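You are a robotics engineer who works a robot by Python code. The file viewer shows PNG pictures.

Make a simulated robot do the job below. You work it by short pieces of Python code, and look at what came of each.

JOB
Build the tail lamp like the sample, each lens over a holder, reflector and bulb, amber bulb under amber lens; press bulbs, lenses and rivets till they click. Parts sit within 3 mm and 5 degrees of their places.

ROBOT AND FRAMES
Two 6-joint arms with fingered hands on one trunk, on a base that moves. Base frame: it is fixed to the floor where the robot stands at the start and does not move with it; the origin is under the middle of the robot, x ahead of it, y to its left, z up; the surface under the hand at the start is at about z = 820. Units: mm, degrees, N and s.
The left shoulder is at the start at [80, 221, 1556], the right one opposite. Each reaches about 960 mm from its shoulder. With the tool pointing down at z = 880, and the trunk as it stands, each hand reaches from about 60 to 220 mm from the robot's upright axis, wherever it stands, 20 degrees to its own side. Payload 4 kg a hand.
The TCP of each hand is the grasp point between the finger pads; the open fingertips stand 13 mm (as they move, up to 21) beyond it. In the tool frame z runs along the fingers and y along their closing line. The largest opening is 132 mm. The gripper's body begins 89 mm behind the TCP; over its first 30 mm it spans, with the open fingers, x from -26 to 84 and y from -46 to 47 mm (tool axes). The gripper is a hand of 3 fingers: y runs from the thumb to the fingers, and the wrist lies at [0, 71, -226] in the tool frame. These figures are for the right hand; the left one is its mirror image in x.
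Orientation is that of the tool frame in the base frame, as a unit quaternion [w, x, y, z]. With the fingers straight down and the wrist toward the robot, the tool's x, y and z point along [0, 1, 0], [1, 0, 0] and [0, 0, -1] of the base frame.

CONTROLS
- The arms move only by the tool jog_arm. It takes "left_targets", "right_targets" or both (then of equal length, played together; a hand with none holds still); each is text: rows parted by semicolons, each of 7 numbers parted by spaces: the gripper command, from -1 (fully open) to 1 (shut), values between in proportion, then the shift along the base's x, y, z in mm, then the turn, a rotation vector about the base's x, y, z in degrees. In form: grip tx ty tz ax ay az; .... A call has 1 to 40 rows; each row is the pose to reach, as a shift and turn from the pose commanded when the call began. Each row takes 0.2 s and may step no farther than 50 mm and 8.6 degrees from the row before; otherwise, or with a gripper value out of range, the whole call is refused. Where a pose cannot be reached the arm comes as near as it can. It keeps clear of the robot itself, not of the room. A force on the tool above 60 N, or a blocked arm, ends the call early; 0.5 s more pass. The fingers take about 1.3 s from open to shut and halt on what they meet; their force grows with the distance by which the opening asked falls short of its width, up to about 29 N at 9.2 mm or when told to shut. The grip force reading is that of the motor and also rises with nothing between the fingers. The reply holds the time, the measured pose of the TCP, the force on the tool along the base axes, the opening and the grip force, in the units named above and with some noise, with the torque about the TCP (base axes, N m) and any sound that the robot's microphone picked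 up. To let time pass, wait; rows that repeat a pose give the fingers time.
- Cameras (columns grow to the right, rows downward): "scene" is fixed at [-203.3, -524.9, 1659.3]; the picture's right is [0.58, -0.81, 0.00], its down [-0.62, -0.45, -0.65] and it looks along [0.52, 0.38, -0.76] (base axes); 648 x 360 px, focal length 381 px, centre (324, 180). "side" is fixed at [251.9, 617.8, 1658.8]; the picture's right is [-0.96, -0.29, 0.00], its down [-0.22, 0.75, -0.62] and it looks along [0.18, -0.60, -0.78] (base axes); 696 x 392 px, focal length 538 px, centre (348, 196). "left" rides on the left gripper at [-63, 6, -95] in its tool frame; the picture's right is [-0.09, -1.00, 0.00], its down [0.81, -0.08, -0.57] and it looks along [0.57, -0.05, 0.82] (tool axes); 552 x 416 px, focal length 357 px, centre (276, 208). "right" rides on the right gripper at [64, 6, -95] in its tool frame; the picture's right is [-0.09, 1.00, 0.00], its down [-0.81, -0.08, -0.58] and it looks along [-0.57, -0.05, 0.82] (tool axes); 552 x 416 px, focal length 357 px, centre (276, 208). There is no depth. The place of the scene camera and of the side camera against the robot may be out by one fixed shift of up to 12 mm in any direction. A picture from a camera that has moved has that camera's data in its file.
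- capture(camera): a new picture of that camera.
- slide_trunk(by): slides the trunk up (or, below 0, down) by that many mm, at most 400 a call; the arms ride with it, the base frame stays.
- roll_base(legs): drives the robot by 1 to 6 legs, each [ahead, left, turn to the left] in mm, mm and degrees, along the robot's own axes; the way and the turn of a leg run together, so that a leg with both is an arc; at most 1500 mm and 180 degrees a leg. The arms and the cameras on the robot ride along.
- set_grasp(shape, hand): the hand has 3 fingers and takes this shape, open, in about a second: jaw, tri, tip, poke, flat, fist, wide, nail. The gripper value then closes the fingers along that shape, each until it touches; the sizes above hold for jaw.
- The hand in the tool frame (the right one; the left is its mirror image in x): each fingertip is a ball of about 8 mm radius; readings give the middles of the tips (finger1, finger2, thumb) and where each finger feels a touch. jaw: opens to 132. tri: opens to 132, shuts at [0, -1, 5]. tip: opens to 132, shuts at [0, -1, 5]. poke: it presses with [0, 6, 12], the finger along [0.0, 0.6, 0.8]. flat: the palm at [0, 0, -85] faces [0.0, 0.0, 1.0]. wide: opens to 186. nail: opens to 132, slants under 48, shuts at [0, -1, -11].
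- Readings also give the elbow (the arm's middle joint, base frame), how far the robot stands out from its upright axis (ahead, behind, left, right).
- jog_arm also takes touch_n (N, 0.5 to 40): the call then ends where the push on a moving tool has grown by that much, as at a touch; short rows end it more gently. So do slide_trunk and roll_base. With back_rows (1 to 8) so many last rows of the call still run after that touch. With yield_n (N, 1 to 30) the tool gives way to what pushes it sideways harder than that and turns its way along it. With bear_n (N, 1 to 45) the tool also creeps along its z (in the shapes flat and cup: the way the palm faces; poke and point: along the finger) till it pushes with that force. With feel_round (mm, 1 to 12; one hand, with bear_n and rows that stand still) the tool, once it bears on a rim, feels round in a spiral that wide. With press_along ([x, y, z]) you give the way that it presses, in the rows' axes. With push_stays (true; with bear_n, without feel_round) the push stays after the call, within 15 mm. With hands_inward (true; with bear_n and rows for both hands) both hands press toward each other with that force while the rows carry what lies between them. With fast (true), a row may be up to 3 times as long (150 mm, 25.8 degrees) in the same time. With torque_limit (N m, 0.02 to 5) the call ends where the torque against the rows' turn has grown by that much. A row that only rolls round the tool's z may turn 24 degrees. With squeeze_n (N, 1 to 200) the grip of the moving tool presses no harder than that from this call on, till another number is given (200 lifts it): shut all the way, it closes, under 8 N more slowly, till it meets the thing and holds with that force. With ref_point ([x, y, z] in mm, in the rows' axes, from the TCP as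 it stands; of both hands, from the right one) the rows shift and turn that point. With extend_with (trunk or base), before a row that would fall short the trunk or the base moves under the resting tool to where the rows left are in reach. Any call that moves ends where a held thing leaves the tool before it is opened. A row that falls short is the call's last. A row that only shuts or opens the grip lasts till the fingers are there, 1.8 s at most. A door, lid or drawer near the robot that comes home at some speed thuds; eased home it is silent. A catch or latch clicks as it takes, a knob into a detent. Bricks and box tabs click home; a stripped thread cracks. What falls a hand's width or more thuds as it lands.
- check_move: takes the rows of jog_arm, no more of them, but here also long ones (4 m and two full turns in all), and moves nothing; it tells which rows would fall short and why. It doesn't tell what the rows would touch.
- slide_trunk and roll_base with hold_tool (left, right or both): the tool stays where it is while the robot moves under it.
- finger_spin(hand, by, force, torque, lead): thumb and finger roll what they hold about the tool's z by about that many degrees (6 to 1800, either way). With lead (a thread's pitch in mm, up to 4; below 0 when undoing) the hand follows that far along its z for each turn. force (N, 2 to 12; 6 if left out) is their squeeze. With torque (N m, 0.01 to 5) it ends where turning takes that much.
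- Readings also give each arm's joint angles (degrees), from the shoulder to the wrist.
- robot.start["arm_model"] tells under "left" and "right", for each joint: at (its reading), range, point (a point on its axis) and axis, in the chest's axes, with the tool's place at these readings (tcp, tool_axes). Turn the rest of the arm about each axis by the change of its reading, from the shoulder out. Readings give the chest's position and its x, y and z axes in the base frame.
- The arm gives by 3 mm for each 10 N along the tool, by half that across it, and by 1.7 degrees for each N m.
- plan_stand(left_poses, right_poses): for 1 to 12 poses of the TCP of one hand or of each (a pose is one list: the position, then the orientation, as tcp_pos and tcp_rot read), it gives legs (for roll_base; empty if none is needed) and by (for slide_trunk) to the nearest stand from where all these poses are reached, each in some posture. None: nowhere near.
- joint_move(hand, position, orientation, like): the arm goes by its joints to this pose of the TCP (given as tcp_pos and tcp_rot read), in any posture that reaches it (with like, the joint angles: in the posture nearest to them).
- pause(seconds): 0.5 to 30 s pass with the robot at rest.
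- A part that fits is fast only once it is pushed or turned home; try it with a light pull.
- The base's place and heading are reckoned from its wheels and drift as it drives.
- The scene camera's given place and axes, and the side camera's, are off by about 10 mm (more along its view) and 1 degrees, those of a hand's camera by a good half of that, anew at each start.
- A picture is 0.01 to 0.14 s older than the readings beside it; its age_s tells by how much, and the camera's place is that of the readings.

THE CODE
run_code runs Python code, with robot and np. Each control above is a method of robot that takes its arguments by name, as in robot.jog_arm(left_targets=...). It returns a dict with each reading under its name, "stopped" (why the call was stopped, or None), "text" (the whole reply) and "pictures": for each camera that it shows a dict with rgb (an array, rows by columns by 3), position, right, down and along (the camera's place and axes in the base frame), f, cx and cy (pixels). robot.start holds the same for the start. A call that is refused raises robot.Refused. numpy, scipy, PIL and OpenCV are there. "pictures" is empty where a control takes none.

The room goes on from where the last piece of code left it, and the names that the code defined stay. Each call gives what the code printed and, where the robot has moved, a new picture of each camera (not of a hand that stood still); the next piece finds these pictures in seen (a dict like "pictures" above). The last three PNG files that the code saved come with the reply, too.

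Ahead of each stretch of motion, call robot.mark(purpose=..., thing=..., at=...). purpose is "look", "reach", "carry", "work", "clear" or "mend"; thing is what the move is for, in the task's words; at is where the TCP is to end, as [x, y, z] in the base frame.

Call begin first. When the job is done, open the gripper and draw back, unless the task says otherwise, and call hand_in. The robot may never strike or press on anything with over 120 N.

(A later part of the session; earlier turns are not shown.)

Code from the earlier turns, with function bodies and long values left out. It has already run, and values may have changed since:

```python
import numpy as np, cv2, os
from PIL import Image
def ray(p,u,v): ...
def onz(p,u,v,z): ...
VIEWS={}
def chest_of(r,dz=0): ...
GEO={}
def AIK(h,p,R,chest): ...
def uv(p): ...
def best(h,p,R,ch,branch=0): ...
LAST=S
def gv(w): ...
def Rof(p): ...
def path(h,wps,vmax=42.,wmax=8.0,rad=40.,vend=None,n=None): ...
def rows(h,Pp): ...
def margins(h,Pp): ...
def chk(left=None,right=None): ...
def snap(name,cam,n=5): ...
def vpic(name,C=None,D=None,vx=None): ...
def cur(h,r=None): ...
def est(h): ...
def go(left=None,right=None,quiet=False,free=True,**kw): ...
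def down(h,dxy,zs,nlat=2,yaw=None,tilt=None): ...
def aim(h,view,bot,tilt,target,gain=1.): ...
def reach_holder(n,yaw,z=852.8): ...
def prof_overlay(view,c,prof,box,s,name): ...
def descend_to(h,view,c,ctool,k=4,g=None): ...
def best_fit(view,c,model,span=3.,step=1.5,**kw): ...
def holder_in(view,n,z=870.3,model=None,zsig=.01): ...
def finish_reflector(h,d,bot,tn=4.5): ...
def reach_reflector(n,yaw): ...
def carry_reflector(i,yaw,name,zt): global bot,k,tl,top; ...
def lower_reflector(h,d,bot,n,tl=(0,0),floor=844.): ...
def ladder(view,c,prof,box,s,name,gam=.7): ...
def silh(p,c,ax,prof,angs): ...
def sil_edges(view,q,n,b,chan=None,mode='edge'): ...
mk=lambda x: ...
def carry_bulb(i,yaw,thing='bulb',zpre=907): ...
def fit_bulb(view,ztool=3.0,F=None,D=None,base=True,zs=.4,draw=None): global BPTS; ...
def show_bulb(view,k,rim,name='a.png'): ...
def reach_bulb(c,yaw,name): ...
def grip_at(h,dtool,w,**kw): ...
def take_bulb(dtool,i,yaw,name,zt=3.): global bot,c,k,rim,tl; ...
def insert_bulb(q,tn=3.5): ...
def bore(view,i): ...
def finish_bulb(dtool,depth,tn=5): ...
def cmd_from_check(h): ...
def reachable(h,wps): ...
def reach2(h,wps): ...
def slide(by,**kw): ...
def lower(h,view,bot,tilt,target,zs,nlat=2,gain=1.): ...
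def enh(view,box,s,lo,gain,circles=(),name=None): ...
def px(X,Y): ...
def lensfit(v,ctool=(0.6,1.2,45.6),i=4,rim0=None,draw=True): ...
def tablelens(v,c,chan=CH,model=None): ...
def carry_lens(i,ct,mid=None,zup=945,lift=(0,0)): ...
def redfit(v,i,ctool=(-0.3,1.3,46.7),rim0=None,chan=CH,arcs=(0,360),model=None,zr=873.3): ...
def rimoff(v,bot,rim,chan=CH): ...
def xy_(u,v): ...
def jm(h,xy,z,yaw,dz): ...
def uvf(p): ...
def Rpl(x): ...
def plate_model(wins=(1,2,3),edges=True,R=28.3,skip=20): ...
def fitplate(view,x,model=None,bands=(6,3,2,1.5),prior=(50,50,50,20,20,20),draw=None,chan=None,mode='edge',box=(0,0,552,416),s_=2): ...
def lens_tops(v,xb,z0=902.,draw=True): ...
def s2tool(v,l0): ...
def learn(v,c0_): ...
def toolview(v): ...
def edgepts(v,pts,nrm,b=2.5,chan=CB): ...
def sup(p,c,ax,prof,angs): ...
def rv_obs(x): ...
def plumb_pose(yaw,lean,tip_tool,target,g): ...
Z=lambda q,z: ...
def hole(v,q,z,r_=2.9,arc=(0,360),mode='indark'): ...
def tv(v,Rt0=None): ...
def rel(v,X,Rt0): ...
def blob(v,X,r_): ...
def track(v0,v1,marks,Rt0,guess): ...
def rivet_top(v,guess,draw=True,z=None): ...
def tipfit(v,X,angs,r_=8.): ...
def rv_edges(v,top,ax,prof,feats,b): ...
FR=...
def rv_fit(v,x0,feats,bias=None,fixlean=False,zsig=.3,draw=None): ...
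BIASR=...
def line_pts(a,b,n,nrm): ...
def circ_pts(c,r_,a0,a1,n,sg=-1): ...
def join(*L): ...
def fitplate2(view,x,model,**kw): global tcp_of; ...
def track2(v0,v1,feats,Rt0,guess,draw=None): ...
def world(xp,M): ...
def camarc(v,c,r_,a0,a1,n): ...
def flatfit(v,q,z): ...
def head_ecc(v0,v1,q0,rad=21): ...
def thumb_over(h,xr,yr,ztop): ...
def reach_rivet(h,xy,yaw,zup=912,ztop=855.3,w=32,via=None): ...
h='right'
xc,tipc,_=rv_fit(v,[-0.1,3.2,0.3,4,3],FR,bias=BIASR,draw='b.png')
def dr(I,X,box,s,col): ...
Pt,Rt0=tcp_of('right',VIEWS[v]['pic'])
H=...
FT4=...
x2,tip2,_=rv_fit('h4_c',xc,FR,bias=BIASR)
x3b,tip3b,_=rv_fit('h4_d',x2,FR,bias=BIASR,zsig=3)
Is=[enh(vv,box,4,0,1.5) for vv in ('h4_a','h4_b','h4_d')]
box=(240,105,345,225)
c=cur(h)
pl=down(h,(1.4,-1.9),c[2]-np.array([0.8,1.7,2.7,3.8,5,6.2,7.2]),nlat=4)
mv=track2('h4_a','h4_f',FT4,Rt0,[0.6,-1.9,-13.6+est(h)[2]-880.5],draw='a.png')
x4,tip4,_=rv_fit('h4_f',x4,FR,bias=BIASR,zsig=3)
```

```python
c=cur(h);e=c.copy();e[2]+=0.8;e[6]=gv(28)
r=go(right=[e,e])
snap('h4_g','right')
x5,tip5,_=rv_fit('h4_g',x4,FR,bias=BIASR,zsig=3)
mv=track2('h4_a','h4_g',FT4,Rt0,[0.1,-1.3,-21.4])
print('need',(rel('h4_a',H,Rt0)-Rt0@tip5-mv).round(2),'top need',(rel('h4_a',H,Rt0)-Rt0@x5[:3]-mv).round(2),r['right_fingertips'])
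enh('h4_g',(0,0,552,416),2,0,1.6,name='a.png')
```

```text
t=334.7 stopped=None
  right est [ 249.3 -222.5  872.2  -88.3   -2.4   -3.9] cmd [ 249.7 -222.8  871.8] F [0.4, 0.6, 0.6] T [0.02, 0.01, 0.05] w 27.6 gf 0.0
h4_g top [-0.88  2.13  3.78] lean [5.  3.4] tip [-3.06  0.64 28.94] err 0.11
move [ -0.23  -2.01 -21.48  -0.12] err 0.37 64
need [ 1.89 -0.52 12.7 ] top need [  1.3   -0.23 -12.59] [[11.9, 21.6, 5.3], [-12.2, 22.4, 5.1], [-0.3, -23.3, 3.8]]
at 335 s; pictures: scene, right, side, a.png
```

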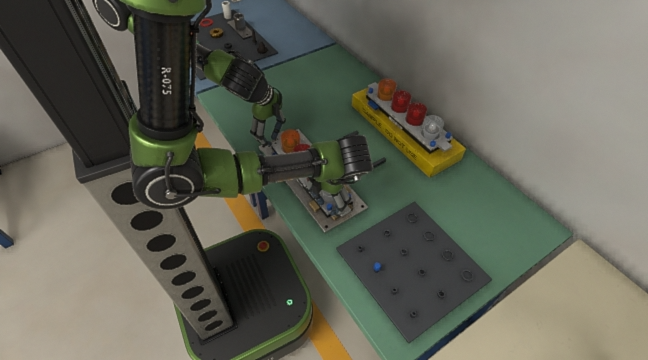

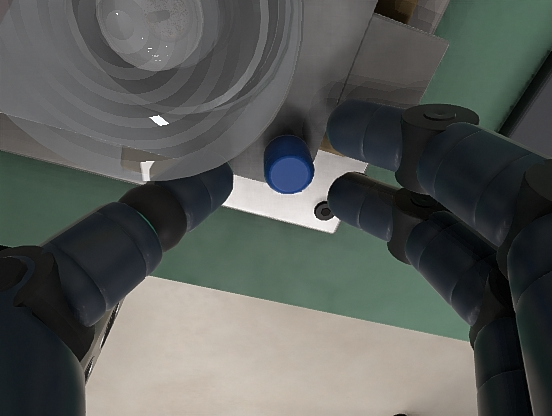

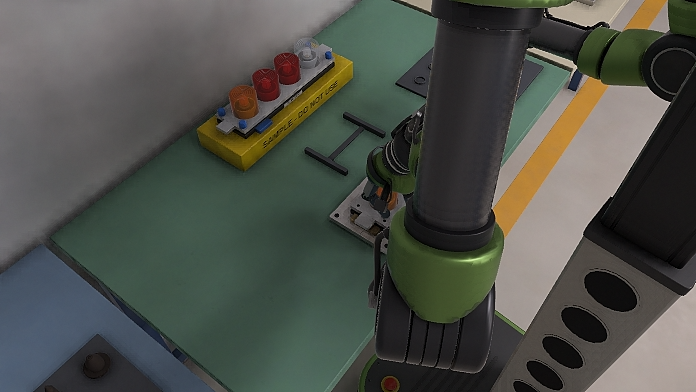

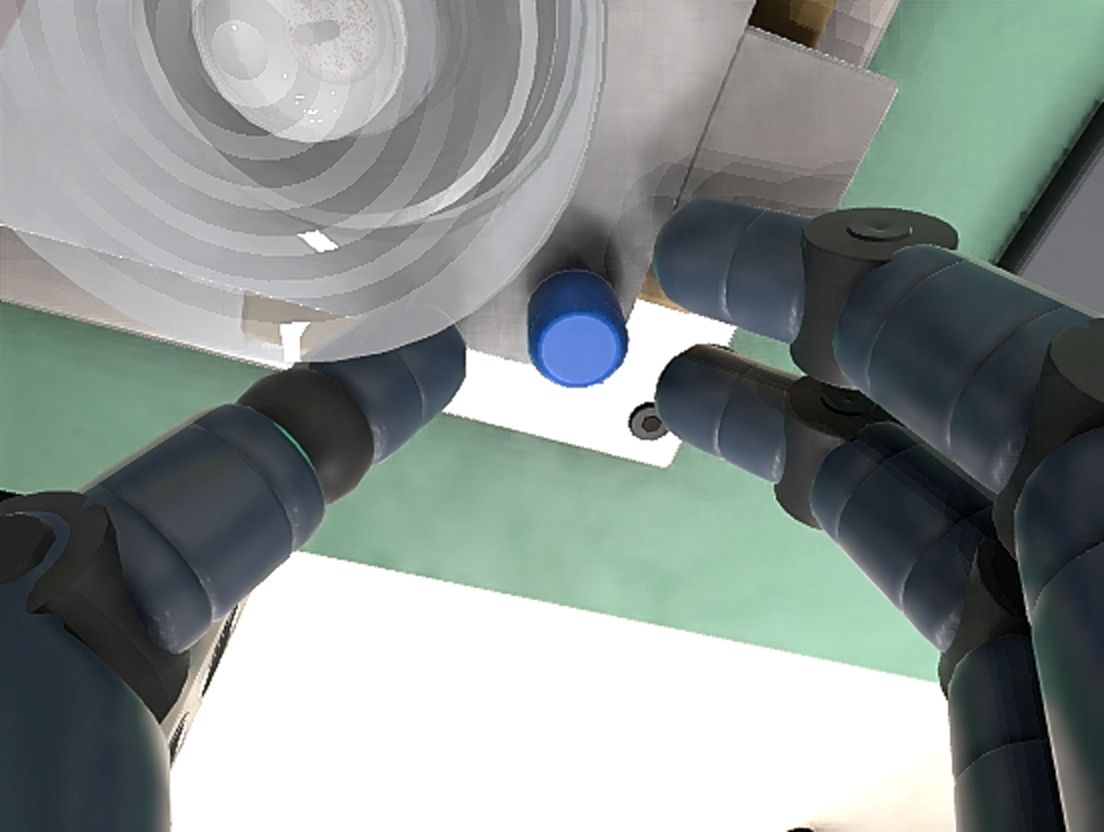

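```python
pl=thumb_over(h,0.1,2.4,2.0)
print(pl.round(1),reachable(h,pl))
robot.mark(purpose='work',thing='rivet',at=[float(a) for a in pl[-1][:3]-[0,0,6]])
r=go(right=pl,free=False)
snap('h4_h','right'); enh('h4_h',(100,60,400,300),3,0,1.6,name='a.png')
```

```text
[[ 249.7 -222.8  876.8  -88.    -2.6   -3.7    0.6]
 [ 249.7 -225.9  886.7  -88.    -2.6   -3.7    0.6]
 [ 249.8 -235.6  890.2  -88.    -2.6   -3.7    0.6]
 [ 249.8 -245.3  889.7  -88.    -2.6   -3.7    0.6]
 [ 249.9 -248.3  887.7  -88.    -2.6   -3.7    0.6]] ok
t=336.1 stopped=None
  right est [ 251.7 -247.   889.   -88.2   -2.4   -4. ] cmd [ 249.9 -248.3  887.7] F [-0.3, 0.1, 0.7] T [-0.02, -0.04, -0.02] w 27.6 gf 0.1
at 336 s; pictures: scene, right, side, a.png
```

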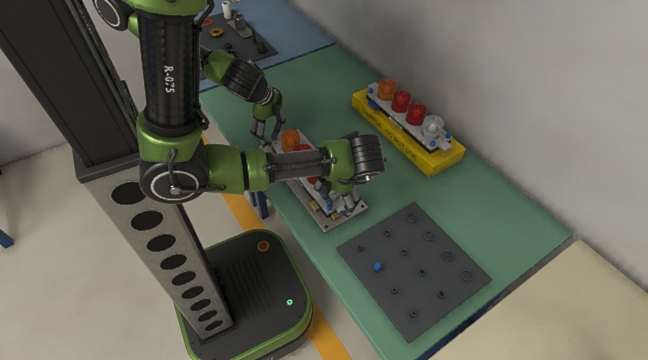

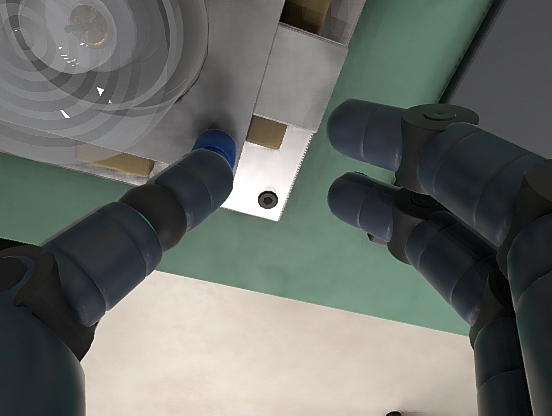

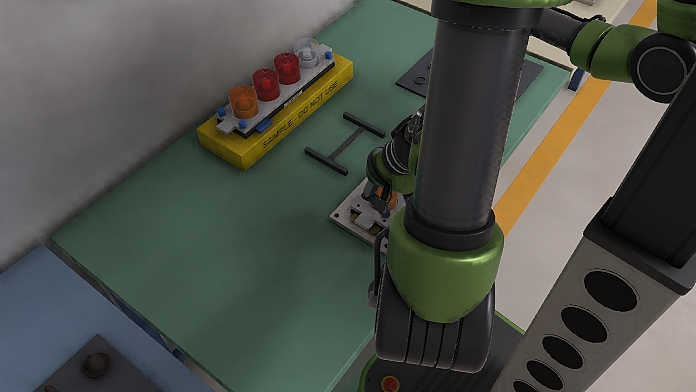

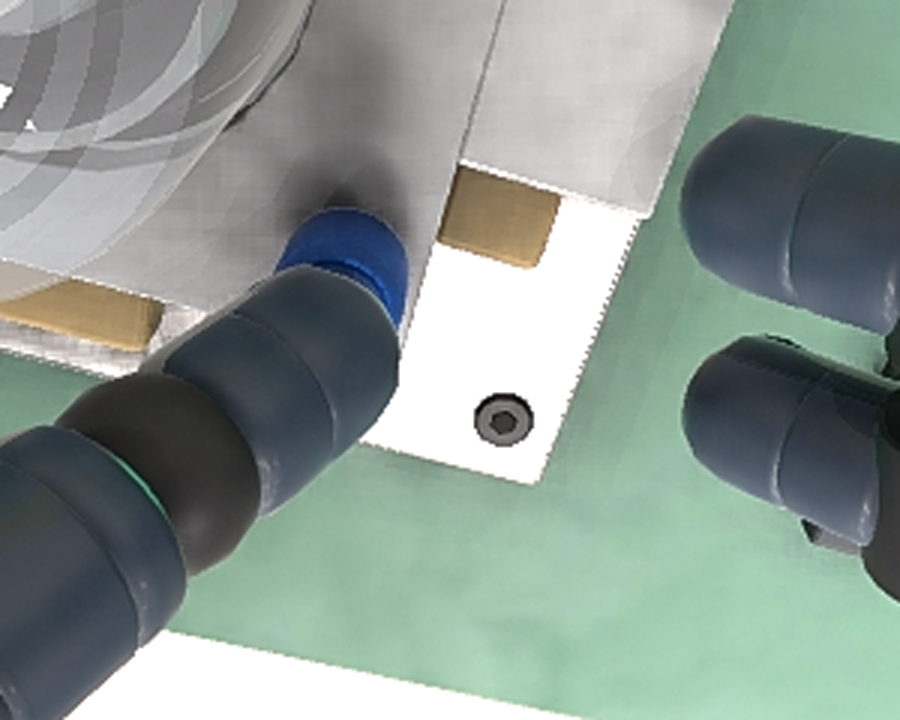

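```python
c=cur(h)
pl=down(h,(-1.3,-0.8),c[2]-np.array([1.5,3,4.5,6,7.5,9,10.5,12]),nlat=2)
r=go(right=pl,touch_n=14)
snap('h4_i','right'); enh('h4_i',(100,60,400,300),3,0,1.6,name='a.png')
```

```text
t=338.1 stopped=stopped in row 8 (right hand): the force on the tool changed by as much as was asked; the commanded pose now lies on the row's line, as far along as the tool got
  right est [ 249.7 -249.2  886.7  -88.3   -2.    -3.9] cmd [ 249.7 -249.2  886.7] F [0.8, -0.2, 4.5] T [0.16, 0.01, 0.01] w 26.2 gf 0.0
   > right_touch: [-, -, [-5.2, -25.1, 15.0]]
   > heard: snap
   > stopped in row 8 (right hand): the force on the tool changed by as much as was asked; the commanded pose now lies on the row's line, as far along as the tool got
at 338 s; pictures: scene, side, a.png
```

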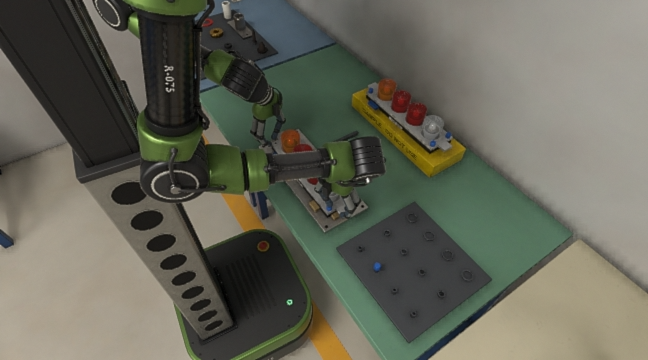

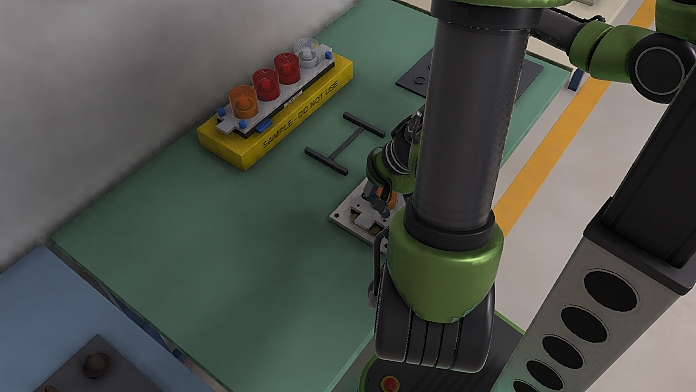

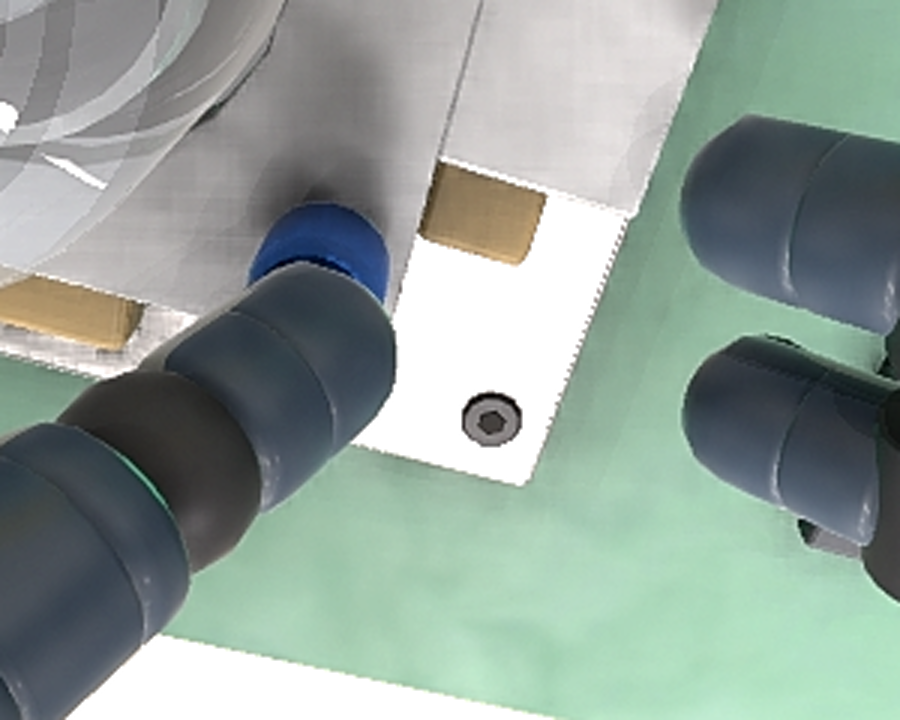

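```python
def leanp(h,C,yaw,th,g=0.,side=1):
    """pose whose diagonal pinch (thumb + one finger) has its middle at C; th>0 leans the hand to the free side. side=1: the finger far from the camera"""
    sx=side*(1 if h=='left' else -1)
    phi=np.radians(yaw+sx*113.);p=np.array([0,0,0,yaw,-th*np.sin(phi),th*np.cos(phi),g])
    p[:3]=np.array(C)-Rof(p)@np.array([6.*sx,-0.5,4.5]);return p
print(GEO['left']['rng'],GEO['right']['rng'])
ch0=chest_of(LAST)
def mg(h,p,dz=0,ch=None):
    ch=ch0 if ch is None else ch
    o=AIK(h,p[:3],Rof(p),(ch[0]+[0,0,dz],ch[1]))
    return [(m,j) for q,m,j in o] if o else [(-99,-1)]*2
def table(h,C,ths,dzs=(0,),side=1,yaws=range(-270,90,15)):
    print(h,np.round(C),'side',side)
    for dz in dzs:
        for th in ths:
            s=''
            for y in yaws:
                o=mg(h,leanp(h,C,y,th,side=side),dz)
                s+=('%4.0f'%o[0][0] if o[0][0]>0 else ('  b%1.0f'%min(9,o[1][0]/5) if o[1][0]>0 else '   .'))
            print('dz%4d th%4d'%(dz,th),s)
    print(' '*13,''.join('%4d'%y for y in yaws))
table('left',[305,55,831],(55,45,25,0),(0,-100))
table('left',[354.5,39,866],(0,-30,-45,45,60),(0,-100))
table('left',[207.5,-344,852],(0,-30,-45,45),(0,-100))
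```

```text
[[-107.  107.]
 [ -66.  124.]
 [   0.    0.]
 [   2.  147.]
 [-164.  164.]
 [-115.  115.]
 [-172.  172.]] [[-107.  107.]
 [ -66.  124.]
 [   0.    0.]
 [   2.  147.]
 [-164.  164.]
 [-115.  115.]
 [-172.  172.]]
left [305  55 831] side 1
dz   0 th  55    8  15  23  22  18  15  12   9   7   5   3   3   3   5   8  12  17  23  28   .   .   .   .   0
dz   0 th  45   12  18  24  26  21  17  13  10   7   5   4   3   4   6   9  14  20  29  27  24  b2   0   2   6
dz   0 th  25   21  28  30  34  33  27  21  16  12   9   6   5   5   6   9  14  20  29  32  29  28  29  11   4
dz   0 th   0   31   .  31  32  34  35  33  24  17  11   6   3   1   0   1   4   8  13  19  27  35  37  35  33
dz-100 th  55    8  15  13   8   3   .   .   .   .   .   .   .   .   .   .   .   4  11  18   .   .   .   .   0
dz-100 th  45   12  18  19  13   7   2   .   .   .   .   .   .   .   .   .   .   7  18  18  15   5  b0   2   6
dz-100 th  25   11  23  30  27  20  13   7   2   .   .   .   .   .   .   .   .   6  16  26  23  21  22  16  b2
dz-100 th   0   25   .  25  25  26  27  21  12   4   .   .   .   .   .   .   .   .   .   6  14  23  28  27  26
              -270-255-240-225-210-195-180-165-150-135-120-105 -90 -75 -60 -45 -30 -15   0  15  30  45  60  75
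left [354.  39. 866.] side 1
dz   0 th   0   34  21   0  33  34  36  38  28  19  11   4   .   .   .   .   .   .   3   9  16  24  34  39  36
dz   0 th -30   34  40  34  29  25  25  28  23  14   5   .   .   .   .   .   .   .   .   .   .   4  10  17  25
dz   0 th -45   23  31  39  34  28  24   3   4   5   .   .   .   .   .   .   .   .   .   .   .   .   4  10  16
dz   0 th  45   14  20  27  27  22  16  12   7   4   1   .   .   .   .   1   6  12  21  30  26  25  15  b5   6
dz   0 th  60   18  21  26  21  16  12   9   6   3   1   .   .   .   .   .   4  10  17  28  25   7   5   7  12
dz-100 th   0   21  15   .  20  21  22  24  16   6   .   .   .   .   .   .   .   .   .   .   3  12  22  24  22
dz-100 th -30   26  31  28  22  b2  17  21  18   4   .   .   .   .   .   .   .   .   .   .   .   .   .   7  16
dz-100 th -45   16  25  33  26  19  15   4   4   .   .   .   .   .   .   .   .   .   .   .   .   .   .   1   8
dz-100 th  45    2   9  15  15   9   3   .   .   .   .   .   .   .   .   .   .   .  10  24  19  17  21   2  b5
dz-100 th  60    4   8  12   8   2   .   .   .   .   .   .   .   .   .   .   .   .   6  18  16   2  b1  b1   1
              -270-255-240-225-210-195-180-165-150-135-120-105 -90 -75 -60 -45 -30 -15   0  15  30  45  60  75
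left [ 208. -344.  852.] side 1
dz   0 th   0    3  33  34  26   .   .   .   .   .   .   .   .   .   .   .   .   .   .   .   .   .  27  35  14
dz   0 th -30   37   8  42  36  31  27   .   .   .   .   .   .   .   .   .   .   .   .   .   .   .   .   .   .
dz   0 th -45    .  35  b6  38  31  25   .   .   .   .   .   .   .   .   .   .   .   .   .   .   .   .   .   .
dz   0 th  45    .   .   .   .   .   .   .   .   .   .   .   .   .   .   .  35  46  43  38  33  28  b4   .   .
dz-100 th   0    .  21  35  34  33  32  25  21   .   .   .   .   .   .   .   .   .  26  32  39  46  45  28   7
dz-100 th -30   10   5  42  36  31  27  25  21  17   .   .   .   .   .   .   .   .   .   .   .   .  18  46  30
dz-100 th -45   32  11  44  38  31  25  21  19   .   .   .   .   .   .   .   .   .   .   .   .   .   .   .  45
dz-100 th  45    .   .   .   .   .   .   .   .   .   .   .   .   .  15  21  31  42  43  38  33  28  20  b5   5
              -270-255-240-225-210-195-180-165-150-135-120-105 -90 -75 -60 -45 -30 -15   0  15  30  45  60  75
at 338 s; pictures: none, as the robot has not moved
```

```python
table('right',[305,55,831],(0,),(0,-50,-100))
table('right',[288,-376,850],(0,30,55,65),(0,-50))
table('right',[240,-495,850],(0,30,55,65),(0,-50))
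table('left',[288,-376,850],(0,30,55,65),(-50,-100,-150))
table('left',[185,-404,852],(0,),(-50,-100))
table('right',[410,15,866],(0,),(0,-50,-100))
print([k for k in VIEWS])
```

```text
right [305  55 831] side 1
dz   0 th   0    9  15  22  26  26  27  29  33  13   3  31  48  50  45  35  26  19  12   7   4   1   1   2   5
dz -50 th   0    1   7  15  24  26  27  29  33  10   1  27  47  48  38  28  19  11   4   .   .   .   .   .   .
dz-100 th   0    .   0   8  17  26  27  29  30   8   0  23  39  41  32  22  13   4   .   .   .   .   .   .   .
              -270-255-240-225-210-195-180-165-150-135-120-105 -90 -75 -60 -45 -30 -15   0  15  30  45  60  75
right [ 288 -376  850] side 1
dz   0 th   0   51  46  23   .  20  44  52  46  36  27  18  11   5   1   .   .   .   .   4   9  16  24  34  44
dz   0 th  30   31  38  29  17   4  b2  25  45  44  44  45  33  22  14   8   4   2   2   3   6  10  14  19  25
dz   0 th  55    .  30  31  23  15   8  b8  b8  31  38  39  43  31  20  12   7   5   6  11   .   .   .   .   .
dz   0 th  65    .   .   .  28  20  13   8   3   1  39  39  43  31  20  12   9   9   .   .   .   .   .   .   .
dz -50 th   0   44  41  19   .  17  39  45  39  29  20  11   4   .   .   .   .   .   .   .   2   9  18  27  38
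dz -50 th  30   24  31  23  12  b3   3  27  41  41  41  39  26  15   6   .   .   .   .   .   .   1   6  11  17
dz -50 th  55   16  21  23  15   7  b7  b7   8  37  34  35  39  25  13   4   .   .   .   .   .   2   6  10  13
dz -50 th  65    .  21  24  17  10   3  b9  b9   4  34  34  38  26  13   5   .   .   .   1   .   .   .   .   .
              -270-255-240-225-210-195-180-165-150-135-120-105 -90 -75 -60 -45 -30 -15   0  15  30  45  60  75
right [ 240 -495  850] side 1
dz   0 th   0   39  15   .  24  45  55  45  36  27  19  13   7   4   1   0   1   3   7  13  20  28  37  47  58
dz   0 th  30   37  25  12  b3   9  36  54  53  54  43  32  22  14   9   6   5   7   9  13  17  21  26  31  37
dz   0 th  55    .   .  23  12   2  b8  15  48  46  48  47  33  22  15  12  16   .   .   .   .   .   .   .   .
dz   0 th  65    .   .   .  20  11   3  b9   1  46  47  48  34  23  17  17   .   .   .   .   .   .   .   .   .
dz -50 th   0   34  13   .  20  40  48  38  29  20  12   5   .   .   .   .   .   .   .   5  13  21  31  41  51
dz -50 th  30   31  19   6  b2  13  37  48  48  48  36  25  15   7   1   .   .   .   .   2   6  11  16  22  29
dz -50 th  55   29  22  13   3  b7   5  27  45  43  44  42  27  15   6   1   .   2   .   .   .   .   .   .   .
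dz -50 th  65    .   .  17   7  b9  b9   5  38  42  43  46  29  16   8   3   4   .   .   .   .   .   .   .   .
              -270-255-240-225-210-195-180-165-150-135-120-105 -90 -75 -60 -45 -30 -15   0  15  30  45  60  75
left [ 288 -376  850] side 1
dz -50 th   0    .  14  38  37  28   .   .   .   .   .   .   .   .   .   .   .   .   .   .   .   .  28  38  24
dz -50 th  30    .   .   .   .   .   .   .   .   .   .   .   .   .   .   .  21  38  46  50  47  44  41  17  b3
dz -50 th  55    .   .   .   .   .   .   .   .   .   .   .   .   .   .   .  34  49  53  47  41  36   3   .   .
dz -50 th  65    .   .   .   .   .   .   .   .   .   .   .   .   .   .   .  25  45  53  46  38   5   .   .   .
dz-100 th   0    .  11  32  42  41  39  27   .   .   .   .   .   .   .   .   .   .   .   .  28  40  48  39  19
dz-100 th  30    7   .   .   .   .   .   .   .   .   .   .   .   .   .  19  22  29  38  47  47  44  41  21  b2
dz-100 th  55    .   .   .   .   .   .   .   .   .   .   .   .   .   .  26  34  46  53  47  41  36  20  b6   .
dz-100 th  65    .   .   .   .   .   .   .   .   .   .   .   .   .   .  26  38  52  53  46  38  32   3   .   .
dz-150 th   0    .   8  28  42  40  32  25  20  17   .   .   .   .   .   .   .   .  18  26  32  39  46  34  16
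dz-150 th  30   b3  17   .   .   .   .   .   .   .   .   .   .   .   8   9  14  22  31  40  47  44  41  23   4
dz-150 th  55    .   .   .   .   .   .   .   .   .   .   .   .   .  14  18  27  40  53  47  41  36  29   7  b6
dz-150 th  65    .   .   .   .   .   .   .   .   .   .   .   .   .   .  21  32  47  53  46  38  33  18  b6   .
              -270-255-240-225-210-195-180-165-150-135-120-105 -90 -75 -60 -45 -30 -15   0  15  30  45  60  75
left [ 185 -404  852] side 1
dz -50 th   0    6  25   .   .   .   .   .   .   .   .   .   .   .   .   .   .   .   .   .   .   .   .  18  10
dz-100 th   0    3  26  34  33  20   .   .   .   .   .   .   .   .   .   .   .   .   .   .   .  26  37  29   6
              -270-255-240-225-210-195-180-165-150-135-120-105 -90 -75 -60 -45 -30 -15   0  15  30  45  60  75
right [410  15 866] side 1
dz   0 th   0   12  19  27  37  44  46  34  11   0  25  46  52  42  32  24  16  10   4   1   .   .   .   2   6
dz -50 th   0    4  12  21  30  40  46  30   9   .  22  41  45  35  26  17   9   2   .   .   .   .   .   .   .
dz-100 th   0    .   5  14  24  34  42  26   7   .  19  36  38  29  19  10   2   .   .   .   .   .   .   .   .
              -270-255-240-225-210-195-180-165-150-135-120-105 -90 -75 -60 -45 -30 -15   0  15  30  45  60  75
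['scene0', 'side0', 'left0', 'right0', 'left1', 'right1', 'left2', 'right2', 'left3', 'right3', 'right4', 'sc', 'right5', 'right6', 'right7', 'right8', 'right9', 'right10', 'right11', 'right12', 'g', 'right13', 'right14', 'right15', 'right16', 'left4', 'left5', 'left6', 'preR2', 'left7', 'left8', 'preR3', 'left9', 'left10', 'left11', 'preLc', 'right17', 'right18', 'right19', 'right20', 'right21', 'right22', 'right23', 'right24', 'right25', 'Lc_b', 'Lc_c', 'Lc_d', 'l4_a', 'l4_b', 'l4_c', 'l4_d', 'l4_e', 'L1_a', 'L1_b', 'l3_a', 'l3_b', 'l3_c', 'L2_a', 'l2_a', 'l2_b', 'l2_c', 'sd1', 'La_a', 'l1_a', 'l1_b', 'l1_c', 'bz_a', 'bz_b', 'bz_c', 'bz_d', 'bz_e', 'bz_f', 'bz_g', 'r1_a', 'r1_b', 'r1_c', 'r1_R', 'r1_S', 'h2_a', 'h2_b', 'h2_c', 'h2_d', 'h2_e', 'h2_f', 'r4_0', 'r4_a', 'r4_b', 'r4_c', 'h3_a', 'h3_b', 'h3_c', 'h3_d', 'h3_e', 'h3_f', 'h3_g', 'h3_h', 'h3_i', 'h3_j', 'r3_a', 'r3_c', 'now_side', 'now_scene', 'now_right', 'h4_a', 'h4_b', 'tmp', 'h4_c', 'h4_d', 'h4_e', 'h4_f', 'h4_g', 'h4_h', 'h4_i']
at 338 s; pictures: none, as the robot has not moved
```

```python
table('left',[288,-376,853],(0,),(0,-25),yaws=range(-260,-190,5))
table('right',[185,-404,854],(0,),(0,),yaws=range(-160,-80,5))
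table('right',[305,55,835],(0,),(0,),yaws=range(-150,-100,3))
cl=cur('left')
WL=[[cl[0]-2,cl[1]+12,925,*cl[3:]],[410,275,950,-195,0,0,gv(32)]]
pL=path('left',WL,rad=[22],vmax=40)
pR,tg=reach_rivet('right',(185.4,-403.5),-125,zup=905,ztop=853.3)
print(pL.round(1)); print(pR.round(1)); chk(left=pL,right=pR[:-3])
```

```text
left [ 288 -376  853] side 1
dz   0 th   0   12  20  17  12   .   .   .   .   .   .   .   .   .   .
dz -25 th   0    7  17  26  35  33  31  29  25  21   .   .   .   .   .
              -260-255-250-245-240-235-230-225-220-215-210-205-200-195
right [ 185 -404  854] side 1
dz   0 th   0   29  26  23  20  17  15  12  10   8   6   4   3   1   .   .   .
              -160-155-150-145-140-135-130-125-120-115-110-105-100 -95 -90 -85
right [305  55 835] side 1
dz   0 th   0   13   7   0   .   .   3   9  15  21  26  31  36  40  44  47  48  48
              -150-147-144-141-138-135-132-129-126-123-120-117-114-111-108-105-102
[[ 338.    45.1  899.  -188.    -0.3    4.     0.8]
 [ 339.7   61.3  923.6 -188.3   -0.3    3.8    0.8]
 [ 351.6   98.2  930.1 -189.5   -0.3    3.2    0.7]
 [ 363.9  135.6  934.3 -190.6   -0.2    2.5    0.7]
 [ 376.3  173.   938.5 -191.8   -0.1    1.8    0.6]
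 [ 388.6  210.3  942.7 -193.    -0.1    1.2    0.6]
 [ 400.5  246.3  946.8 -194.1   -0.     0.5    0.6]
 [ 407.6  267.8  949.2 -194.8   -0.     0.1    0.5]
 [ 410.   275.   950.  -195.     0.     0.     0.5]]
[[ 249.6 -249.6  898.8  -88.4   -2.    -3.9    0.5]
 [ 240.6 -271.5  903.5  -93.7   -1.7   -3.4    0.5]
 [ 228.4 -301.4  901.6 -100.9   -1.3   -2.6    0.5]
 [ 216.1 -331.3  899.6 -108.2   -0.9   -1.8    0.5]
 [ 203.9 -361.2  897.6 -115.4   -0.5   -1.     0.5]
 [ 192.1 -389.9  895.6 -122.4   -0.1   -0.3    0.5]
 [ 187.7 -400.8  881.4 -125.     0.     0.     0.5]
 [ 187.7 -400.8  874.  -125.     0.     0.     0.5]
 [ 187.7 -400.8  863.1 -125.     0.     0.     0.5]
 [ 187.7 -400.8  857.1 -125.     0.     0.     0.5]
 [ 187.7 -400.8  854.1 -125.     0.     0.     0.5]]
left 9 35/3 29/3 26/3 21/1 17/1 5/6 19/1 21/1 21/3
right 8 8/5 6/5 5/5 4/5 4/5 5/5 7/5 8/5
left hand would fall short: row 6, 7, 8, 9 (row 6: joint 6 at its end (1 is at the shoulder); short by 17.0 mm and 1.0 degrees; another posture of the arm reaches the last pose; with extend_with the robot looks for a place from which the rows are in reach)
left fingertips at the last pose, as now bent (base frame): [[399.0, 291.0, 944.0], [392.0, 267.0, 944.0], [424.0, 271.0, 945.0]]
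right fingertips at the last pose, as now bent (base frame): [[185.0, -424.0, 867.0], [165.0, -411.0, 867.0], [200.0, -381.0, 867.0]]
at 338 s; pictures: scene, side
```

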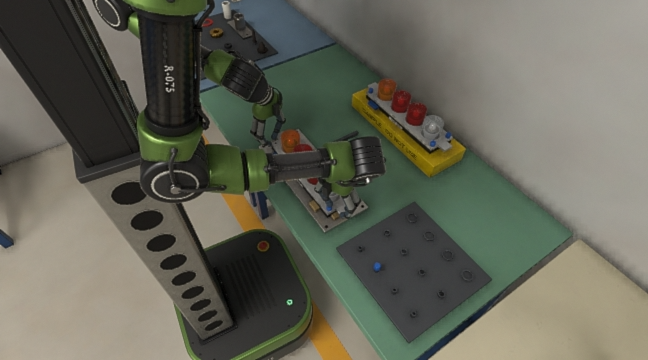

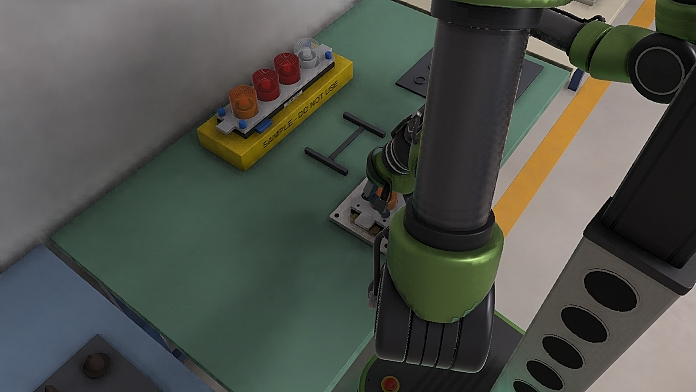

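```python
WL=[[cl[0]-2,cl[1]+12,925,*cl[3:]],[410,275,950,-160,0,0,gv(32)]]
pL=path('left',WL,rad=[22],vmax=40)
pR,tg=reach_rivet('right',(185.4,-403.5),-132,zup=900,ztop=853.3)
print(margins('left',pL),'|',margins('right',pR))
t=robot.check_move(left_targets=rows('left',pL),right_targets=rows('right',list(pR[:-3])+[pR[-4]]*(len(pL)-len(pR)+3)))['text'];print(t)
if t.startswith('every'):
    robot.mark(purpose='reach',thing='rivet',at=[float(a) for a in pR[-1][:3]])
    r=go(left=pL,right=pR[:-3])
    snap('r2_a','right'); ct=rivet_top('r2_a',[185.4,-403.5,855.3])
```

```text
35/3 29/3 26/3 24/1 20/1 18/1 18/1 7/6 2/6 | 8/5 7/5 6/5 6/5 6/5 7/5 8/5 10/5 11/5 13/5 14/5 14/5
left hand would fall short: row 7, 8, 9 (row 7: the arm would meet the robot's body; short by 21.0 mm and 3.0 degrees; no clear posture reaches the last pose from here; it does with the base 0.0 mm ahead and 100.0 to the left; it does with the tool turned by [-6.0, -14.0, 0.0] degrees about the base axes; with extend_with the robot looks for a place from which the rows are in reach)
left fingertips at the last pose, as now bent (base frame): [[392.0, 282.0, 944.0], [400.0, 259.0, 944.0], [423.0, 280.0, 945.0]]
right fingertips at the last pose, as now bent (base frame): [[182.0, -424.0, 867.0], [164.0, -408.0, 867.0], [203.0, -383.0, 867.0]]
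at 338 s; pictures: scene, side
```

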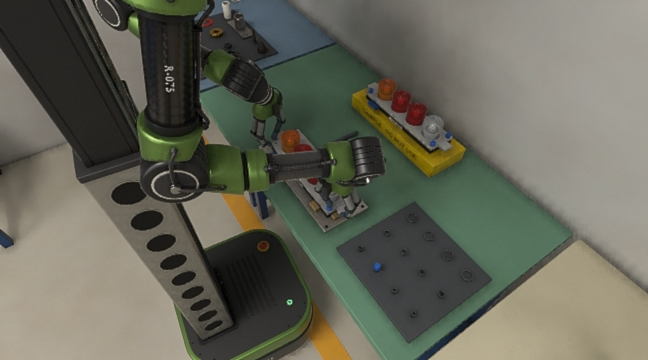

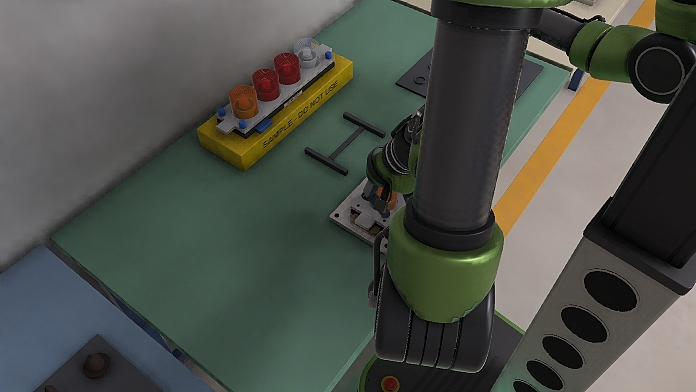

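```python
for xy in ((450,230),(480,230),(480,270),(520,260),(450,300),(520,320)):
    for yw in (-175,-160,-145):
        WL=[[cl[0]-2,cl[1]+12,925,*cl[3:]],[*xy,940,yw,0,0,gv(32)]]
        pL=path('left',WL,rad=[22],vmax=40)
        q,m,j=best('left',pL[-1][:3],Rof(pL[-1]),ch0)
        print(xy,yw,uv(np.array(xy)).round(0) if 0 else '',q.round(0),round(m),reachable('left',pL))
```

```text
(450, 230) -175  [  24.  -41.    0.  123.   -9.  -43. -167.] 5 row 8, 9 (row 8: the arm would meet the robot's body; short by 23.0 mm and 1.0 degrees; no clea
(450, 230) -160  [  16.  -40.    0.  123.  -26.  -50. -137.] 24 row 8, 9 (row 8: the arm would meet the robot's body; short by 5.0 mm and 1.0 degrees; no clear
(450, 230) -145  [   9.  -38.    0.  122.  -36.  -62. -116.] 25 ok
(480, 230) -175  [  25.  -36.    0.  121.   -7.  -45. -169.] 3 row 7, 8, 9 (row 7: the arm would meet the robot's body; short by 11.0 mm and 1.0 degrees; no c
(480, 230) -160  [  18.  -35.    0.  121.  -24.  -52. -141.] 26 row 8, 9 (row 8: the arm would meet the robot's body; short by 12.0 mm and 2.0 degrees; no clea
(480, 230) -145  [  13.  -33.    0.  120.  -34.  -63. -121.] 27 ok
(480, 270) -175  [ 40. -36.   0. 121.   6. -46. 170.] 2 row 7, 8, 9, 10 (row 7: the arm would meet the robot's body; short by 18.0 mm and 1.0 degrees; 
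(480, 270) -160  [  33.  -36.    0.  121.  -13.  -47. -160.] 12 row 7, 8, 9, 10 (row 7: the arm would meet the robot's body; short by 3.0 mm and 0.0 degrees; n
(480, 270) -145  [  27.  -34.    0.  120.  -27.  -55. -135.] 27 row 8, 9, 10 (row 8: the arm would meet the robot's body; short by 24.0 mm and 4.0 degrees; no 
(520, 260) -175  [ 34. -30.   0. 118.   1. -48. 178.] -6 row 7, 8, 9, 10 (row 7: the arm would meet the robot's body; short by 19.0 mm and 1.0 degrees; 
(520, 260) -160  [  29.  -29.    0.  118.  -16.  -51. -156.] 16 row 8, 9, 10 (row 8: the arm would meet the robot's body; short by 38.0 mm and 4.0 degrees; no 
(520, 260) -145  [  24.  -28.    0.  117.  -28.  -59. -133.] 30 row 8, 9, 10 (row 8: the arm would meet the robot's body; short by 16.0 mm and 2.0 degrees; no 
(450, 300) -175  [ 56. -39.   0. 122.  20. -48. 148.] 24 row 7, 8, 9, 10 (row 7: the arm would meet the robot's body; short by 36.0 mm and 2.0 degrees; 
(450, 300) -160  [ 48. -39.   0. 122.  -0. -43. 180.] -8 row 7, 8, 9, 10 (row 7: the arm would meet the robot's body; short by 23.0 mm and 2.0 degrees; 
(450, 300) -145  [  40.  -39.    0.  122.  -20.  -48. -148.] 24 row 7, 8, 9, 10 (row 7: the arm would meet the robot's body; short by 9.0 mm and 2.0 degrees; n
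(520, 320) -175  [ 52. -27.   0. 116.  15. -52. 156.] 16 row 7, 8, 9, 10, 11, 12 (row 7: the arm would meet the robot's body; short by 14.0 mm and 1.0 d
(520, 320) -160  [  46.  -28.    0.  117.   -1.  -49. -178.] -6 row 8, 9, 10, 11, 12 (row 8: the arm would meet the robot's body; short by 38.0 mm and 3.0 degr
(520, 320) -145  [  41.  -27.    0.  116.  -17.  -53. -153.] 19 row 8, 9, 10, 11, 12 (row 8: the arm would meet the robot's body; short by 26.0 mm and 3.0 degr
at 338 s; pictures: scene, side
```

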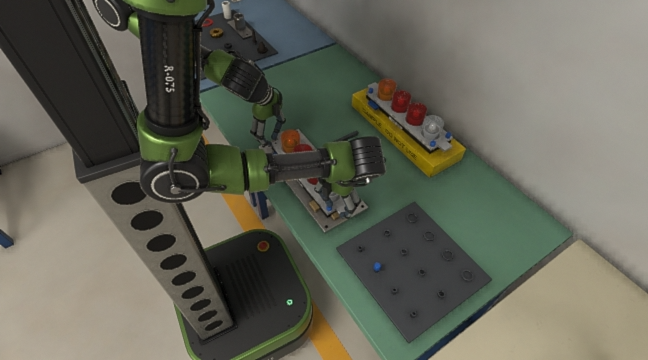

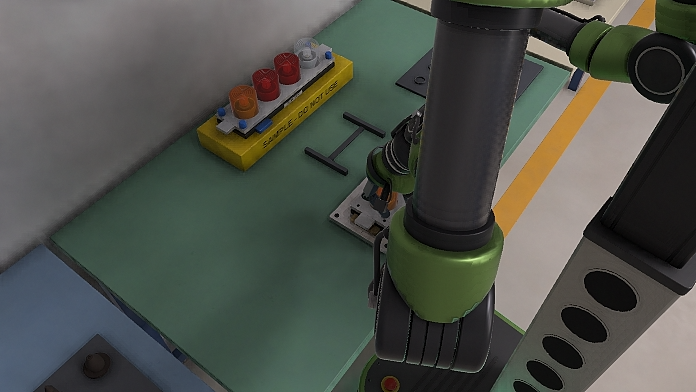

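```python
WL=[[cl[0]-2,cl[1]+12,925,*cl[3:]],[495,230,940,-140,0,0,gv(32)]]
pL=path('left',WL,rad=[22],vmax=40)
print(margins('left',pL),'|',margins('right',pR))
N=max(len(pL),len(pR)-3)
t=robot.check_move(left_targets=rows('left',list(pL)+[pL[-1]]*(N-len(pL))),right_targets=rows('right',list(pR[:-3])+[pR[-4]]*(N-len(pR)+3)))['text'];print(t)
if t.startswith('every'):
    robot.mark(purpose='reach',thing='rivet',at=[float(a) for a in pR[-1][:3]])
    r=go(left=pL,right=pR[:-3])
    snap('r2_a','right'); ct=rivet_top('r2_a',[185.4,-403.5,855.3])
```

```text
35/3 30/3 28/3 27/3 27/3 27/3 27/3 28/3 29/3 29/3 | 8/5 7/5 6/5 6/5 6/5 7/5 8/5 10/5 11/5 13/5 14/5 14/5
every row is in reach
left fingertips at the last pose, as now bent (base frame): [[476.0, 230.0, 934.0], [491.0, 212.0, 934.0], [506.0, 240.0, 935.0]]
right fingertips at the last pose, as now bent (base frame): [[182.0, -424.0, 867.0], [164.0, -408.0, 867.0], [203.0, -383.0, 867.0]]
t=341.0 stopped=None
  left est [ 494.6  229.   939.1 -140.    -0.1    0. ] cmd [494.9 229.7 939.8] F [0.3, 0.3, -0.8] T [0.03, 0.01, 0.0] w 32.6 gf 0.1
  right est [ 186.6 -399.8  871.5 -131.7   -0.5    0.3] cmd [ 187.6 -400.8  873.4] F [0.6, -0.1, 0.1] T [-0.01, 0.02, 0.0] w 30.3 gf 0.0
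r2_a flat [ 1.39  3.83 15.78] 0.34 outline [ 1.57  4.58 15.79] 0.21 TCP [ 186.3 -399.7  871. ]
at 341 s; pictures: scene, right, left, side, a.png
```

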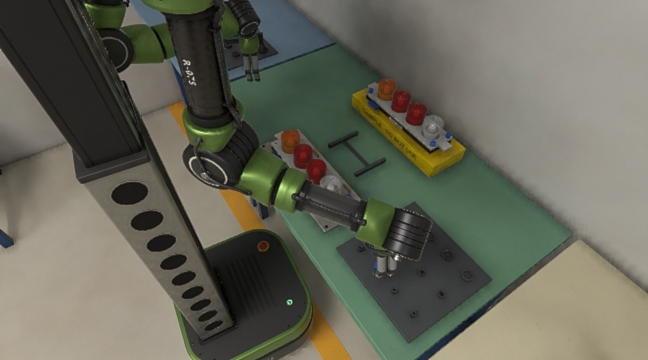

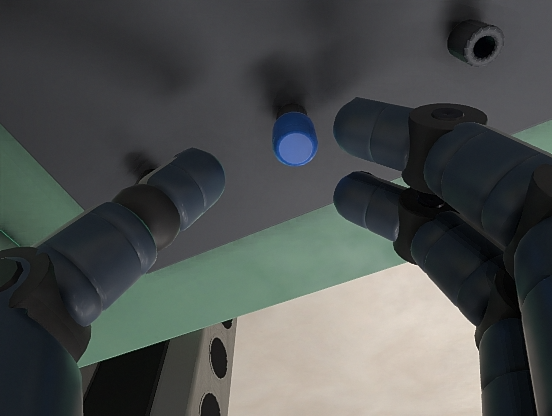

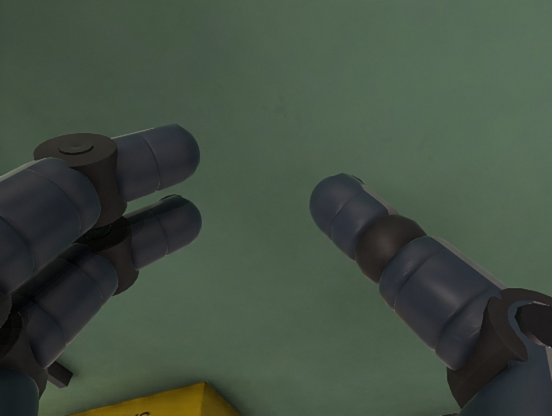

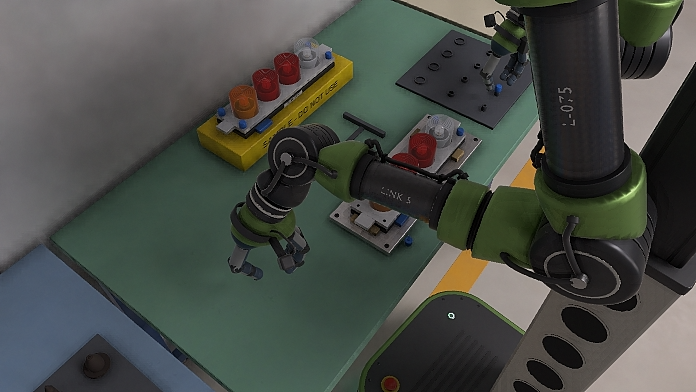

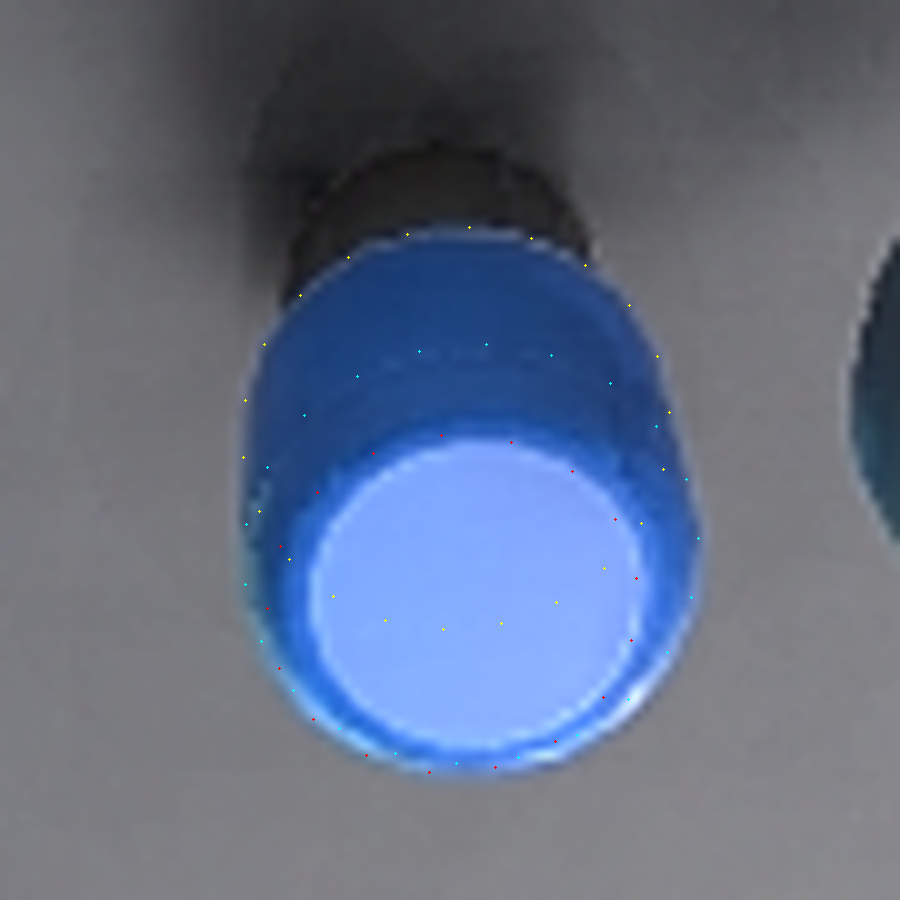

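```python
c=cur(h);d=Rof(c)@np.array([1.7,1.2,0.])
zt=854.0+0.5*(c[2]-871.3)
pl=down(h,d[:2],[c[2]-6,c[2]-12,zt+2,zt],nlat=2)
r=go(right=pl,free=False)
snap('r2_b','right'); x_,_,_=rv_fit('r2_b',[0,3.4,-1.2,0,0],FR,bias=BIASR,fixlean=True,zsig=3,draw='a.png')
```

```text
t=342.2 stopped=None
  right est [ 187.8 -402.6  852.8 -131.7   -0.5    0.3] cmd [ 188.1 -402.8  855. ] F [0.2, 1.1, -0.7] T [0.04, -0.03, -0.03] w 30.3 gf 0.2
r2_b top [-2.95  3.93  2.35] lean [-0.  0.] tip [-2.95  3.93 27.65] err 0.57
at 342 s; pictures: scene, right, side, a.png
```

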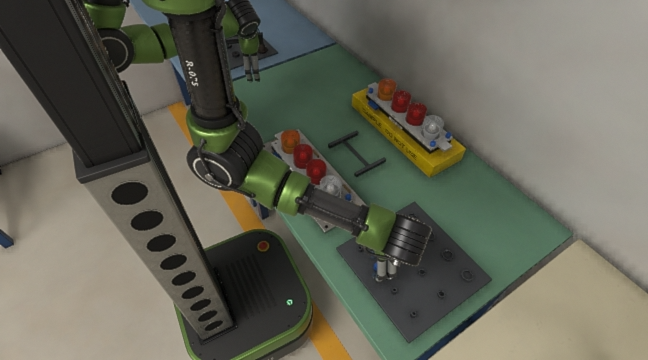

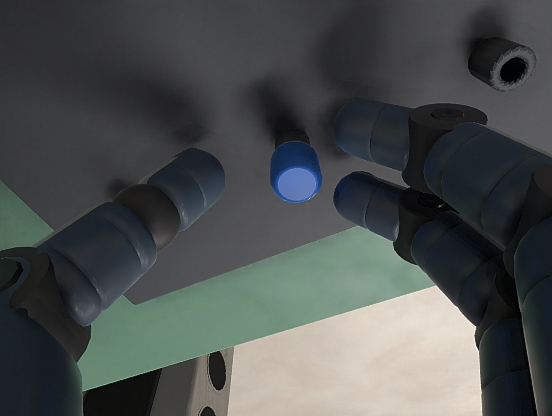

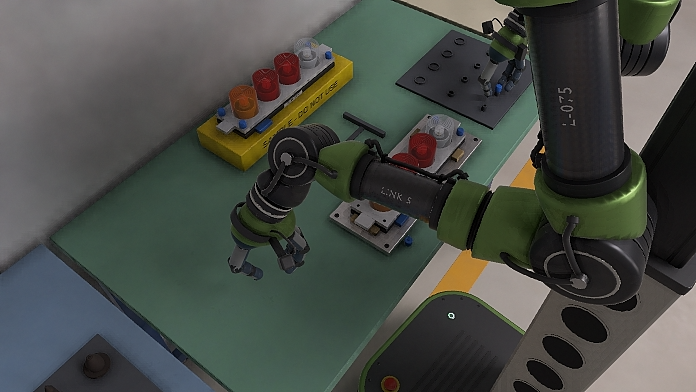

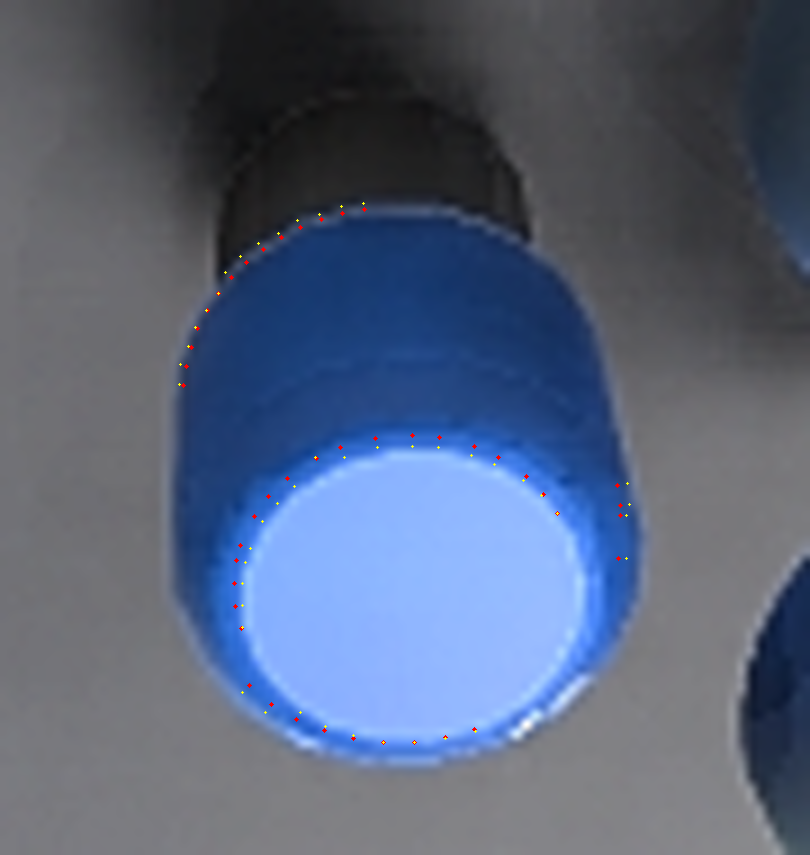

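```python
pt,_,_=toolview('r2_b')
def onx(p,u,v,x):
    o,d=ray(p,u,v); t=(x-o[0])/d[0]; X=o+d*t; return X,(X-p['position'])@p['along']/p['f']
for nm,q,x in (('th tip',(196,178),0),('th j1',(148,216),0),('th j2 face',(12,275),14),('f j1 face',(444,115),22),('f tip',(362,130),12),('f far tip',(360,197),-12)):
    X,s=onx(pt,*q,x);print(nm,X.round(1),'mm/px %.3f'%s)
pt2,_,_=toolview('h4_f')
for nm,q,x in (('th j1',(194,213),0),('th j2 face',(35,257),14),('f j1 face',(395,117),22),('f j2 face',(540,178),24)):
    X,s=onx(pt2,*q,x);print(nm,X.round(1),'mm/px %.3f'%s)
print(LAST['right_fingertips'])
enh('r2_b',(0,80,552,416),2,0,2.2,name='a.png')
p=vpic('r2_b')
for nm,q,z in (('post hole',(516,68),842),('r1',(120,185),827.4)): print(nm,onz(p,*q,z).round(1))
```

```text
th tip [  0.  -26.    5.1] mm/px 0.302
th j1 [  0.  -35.3 -13. ] mm/px 0.261
th j2 face [ 14.  -43.2 -47.1] mm/px 0.162
f j1 face [ 22.   35.3 -16.4] mm/px 0.207
f tip [12.  22.5  2.4] mm/px 0.268
f far tip [-12.   23.6   5.9] mm/px 0.315
th j1 [  0.  -23.  -13.3] mm/px 0.259
th j2 face [ 14.  -41.7 -43. ] mm/px 0.171
f j1 face [ 22.   25.7 -15.1] mm/px 0.212
f j2 face [ 24.   36.7 -45.8] mm/px 0.136
[[11.6, 23.9, 5.0], [-11.7, 24.2, 4.1], [0.1, -25.5, 5.7]]
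post hole [ 160.6 -465.8  842. ]
r1 [ 219.2 -350.6  827.4]
at 342 s; pictures: a.png
```

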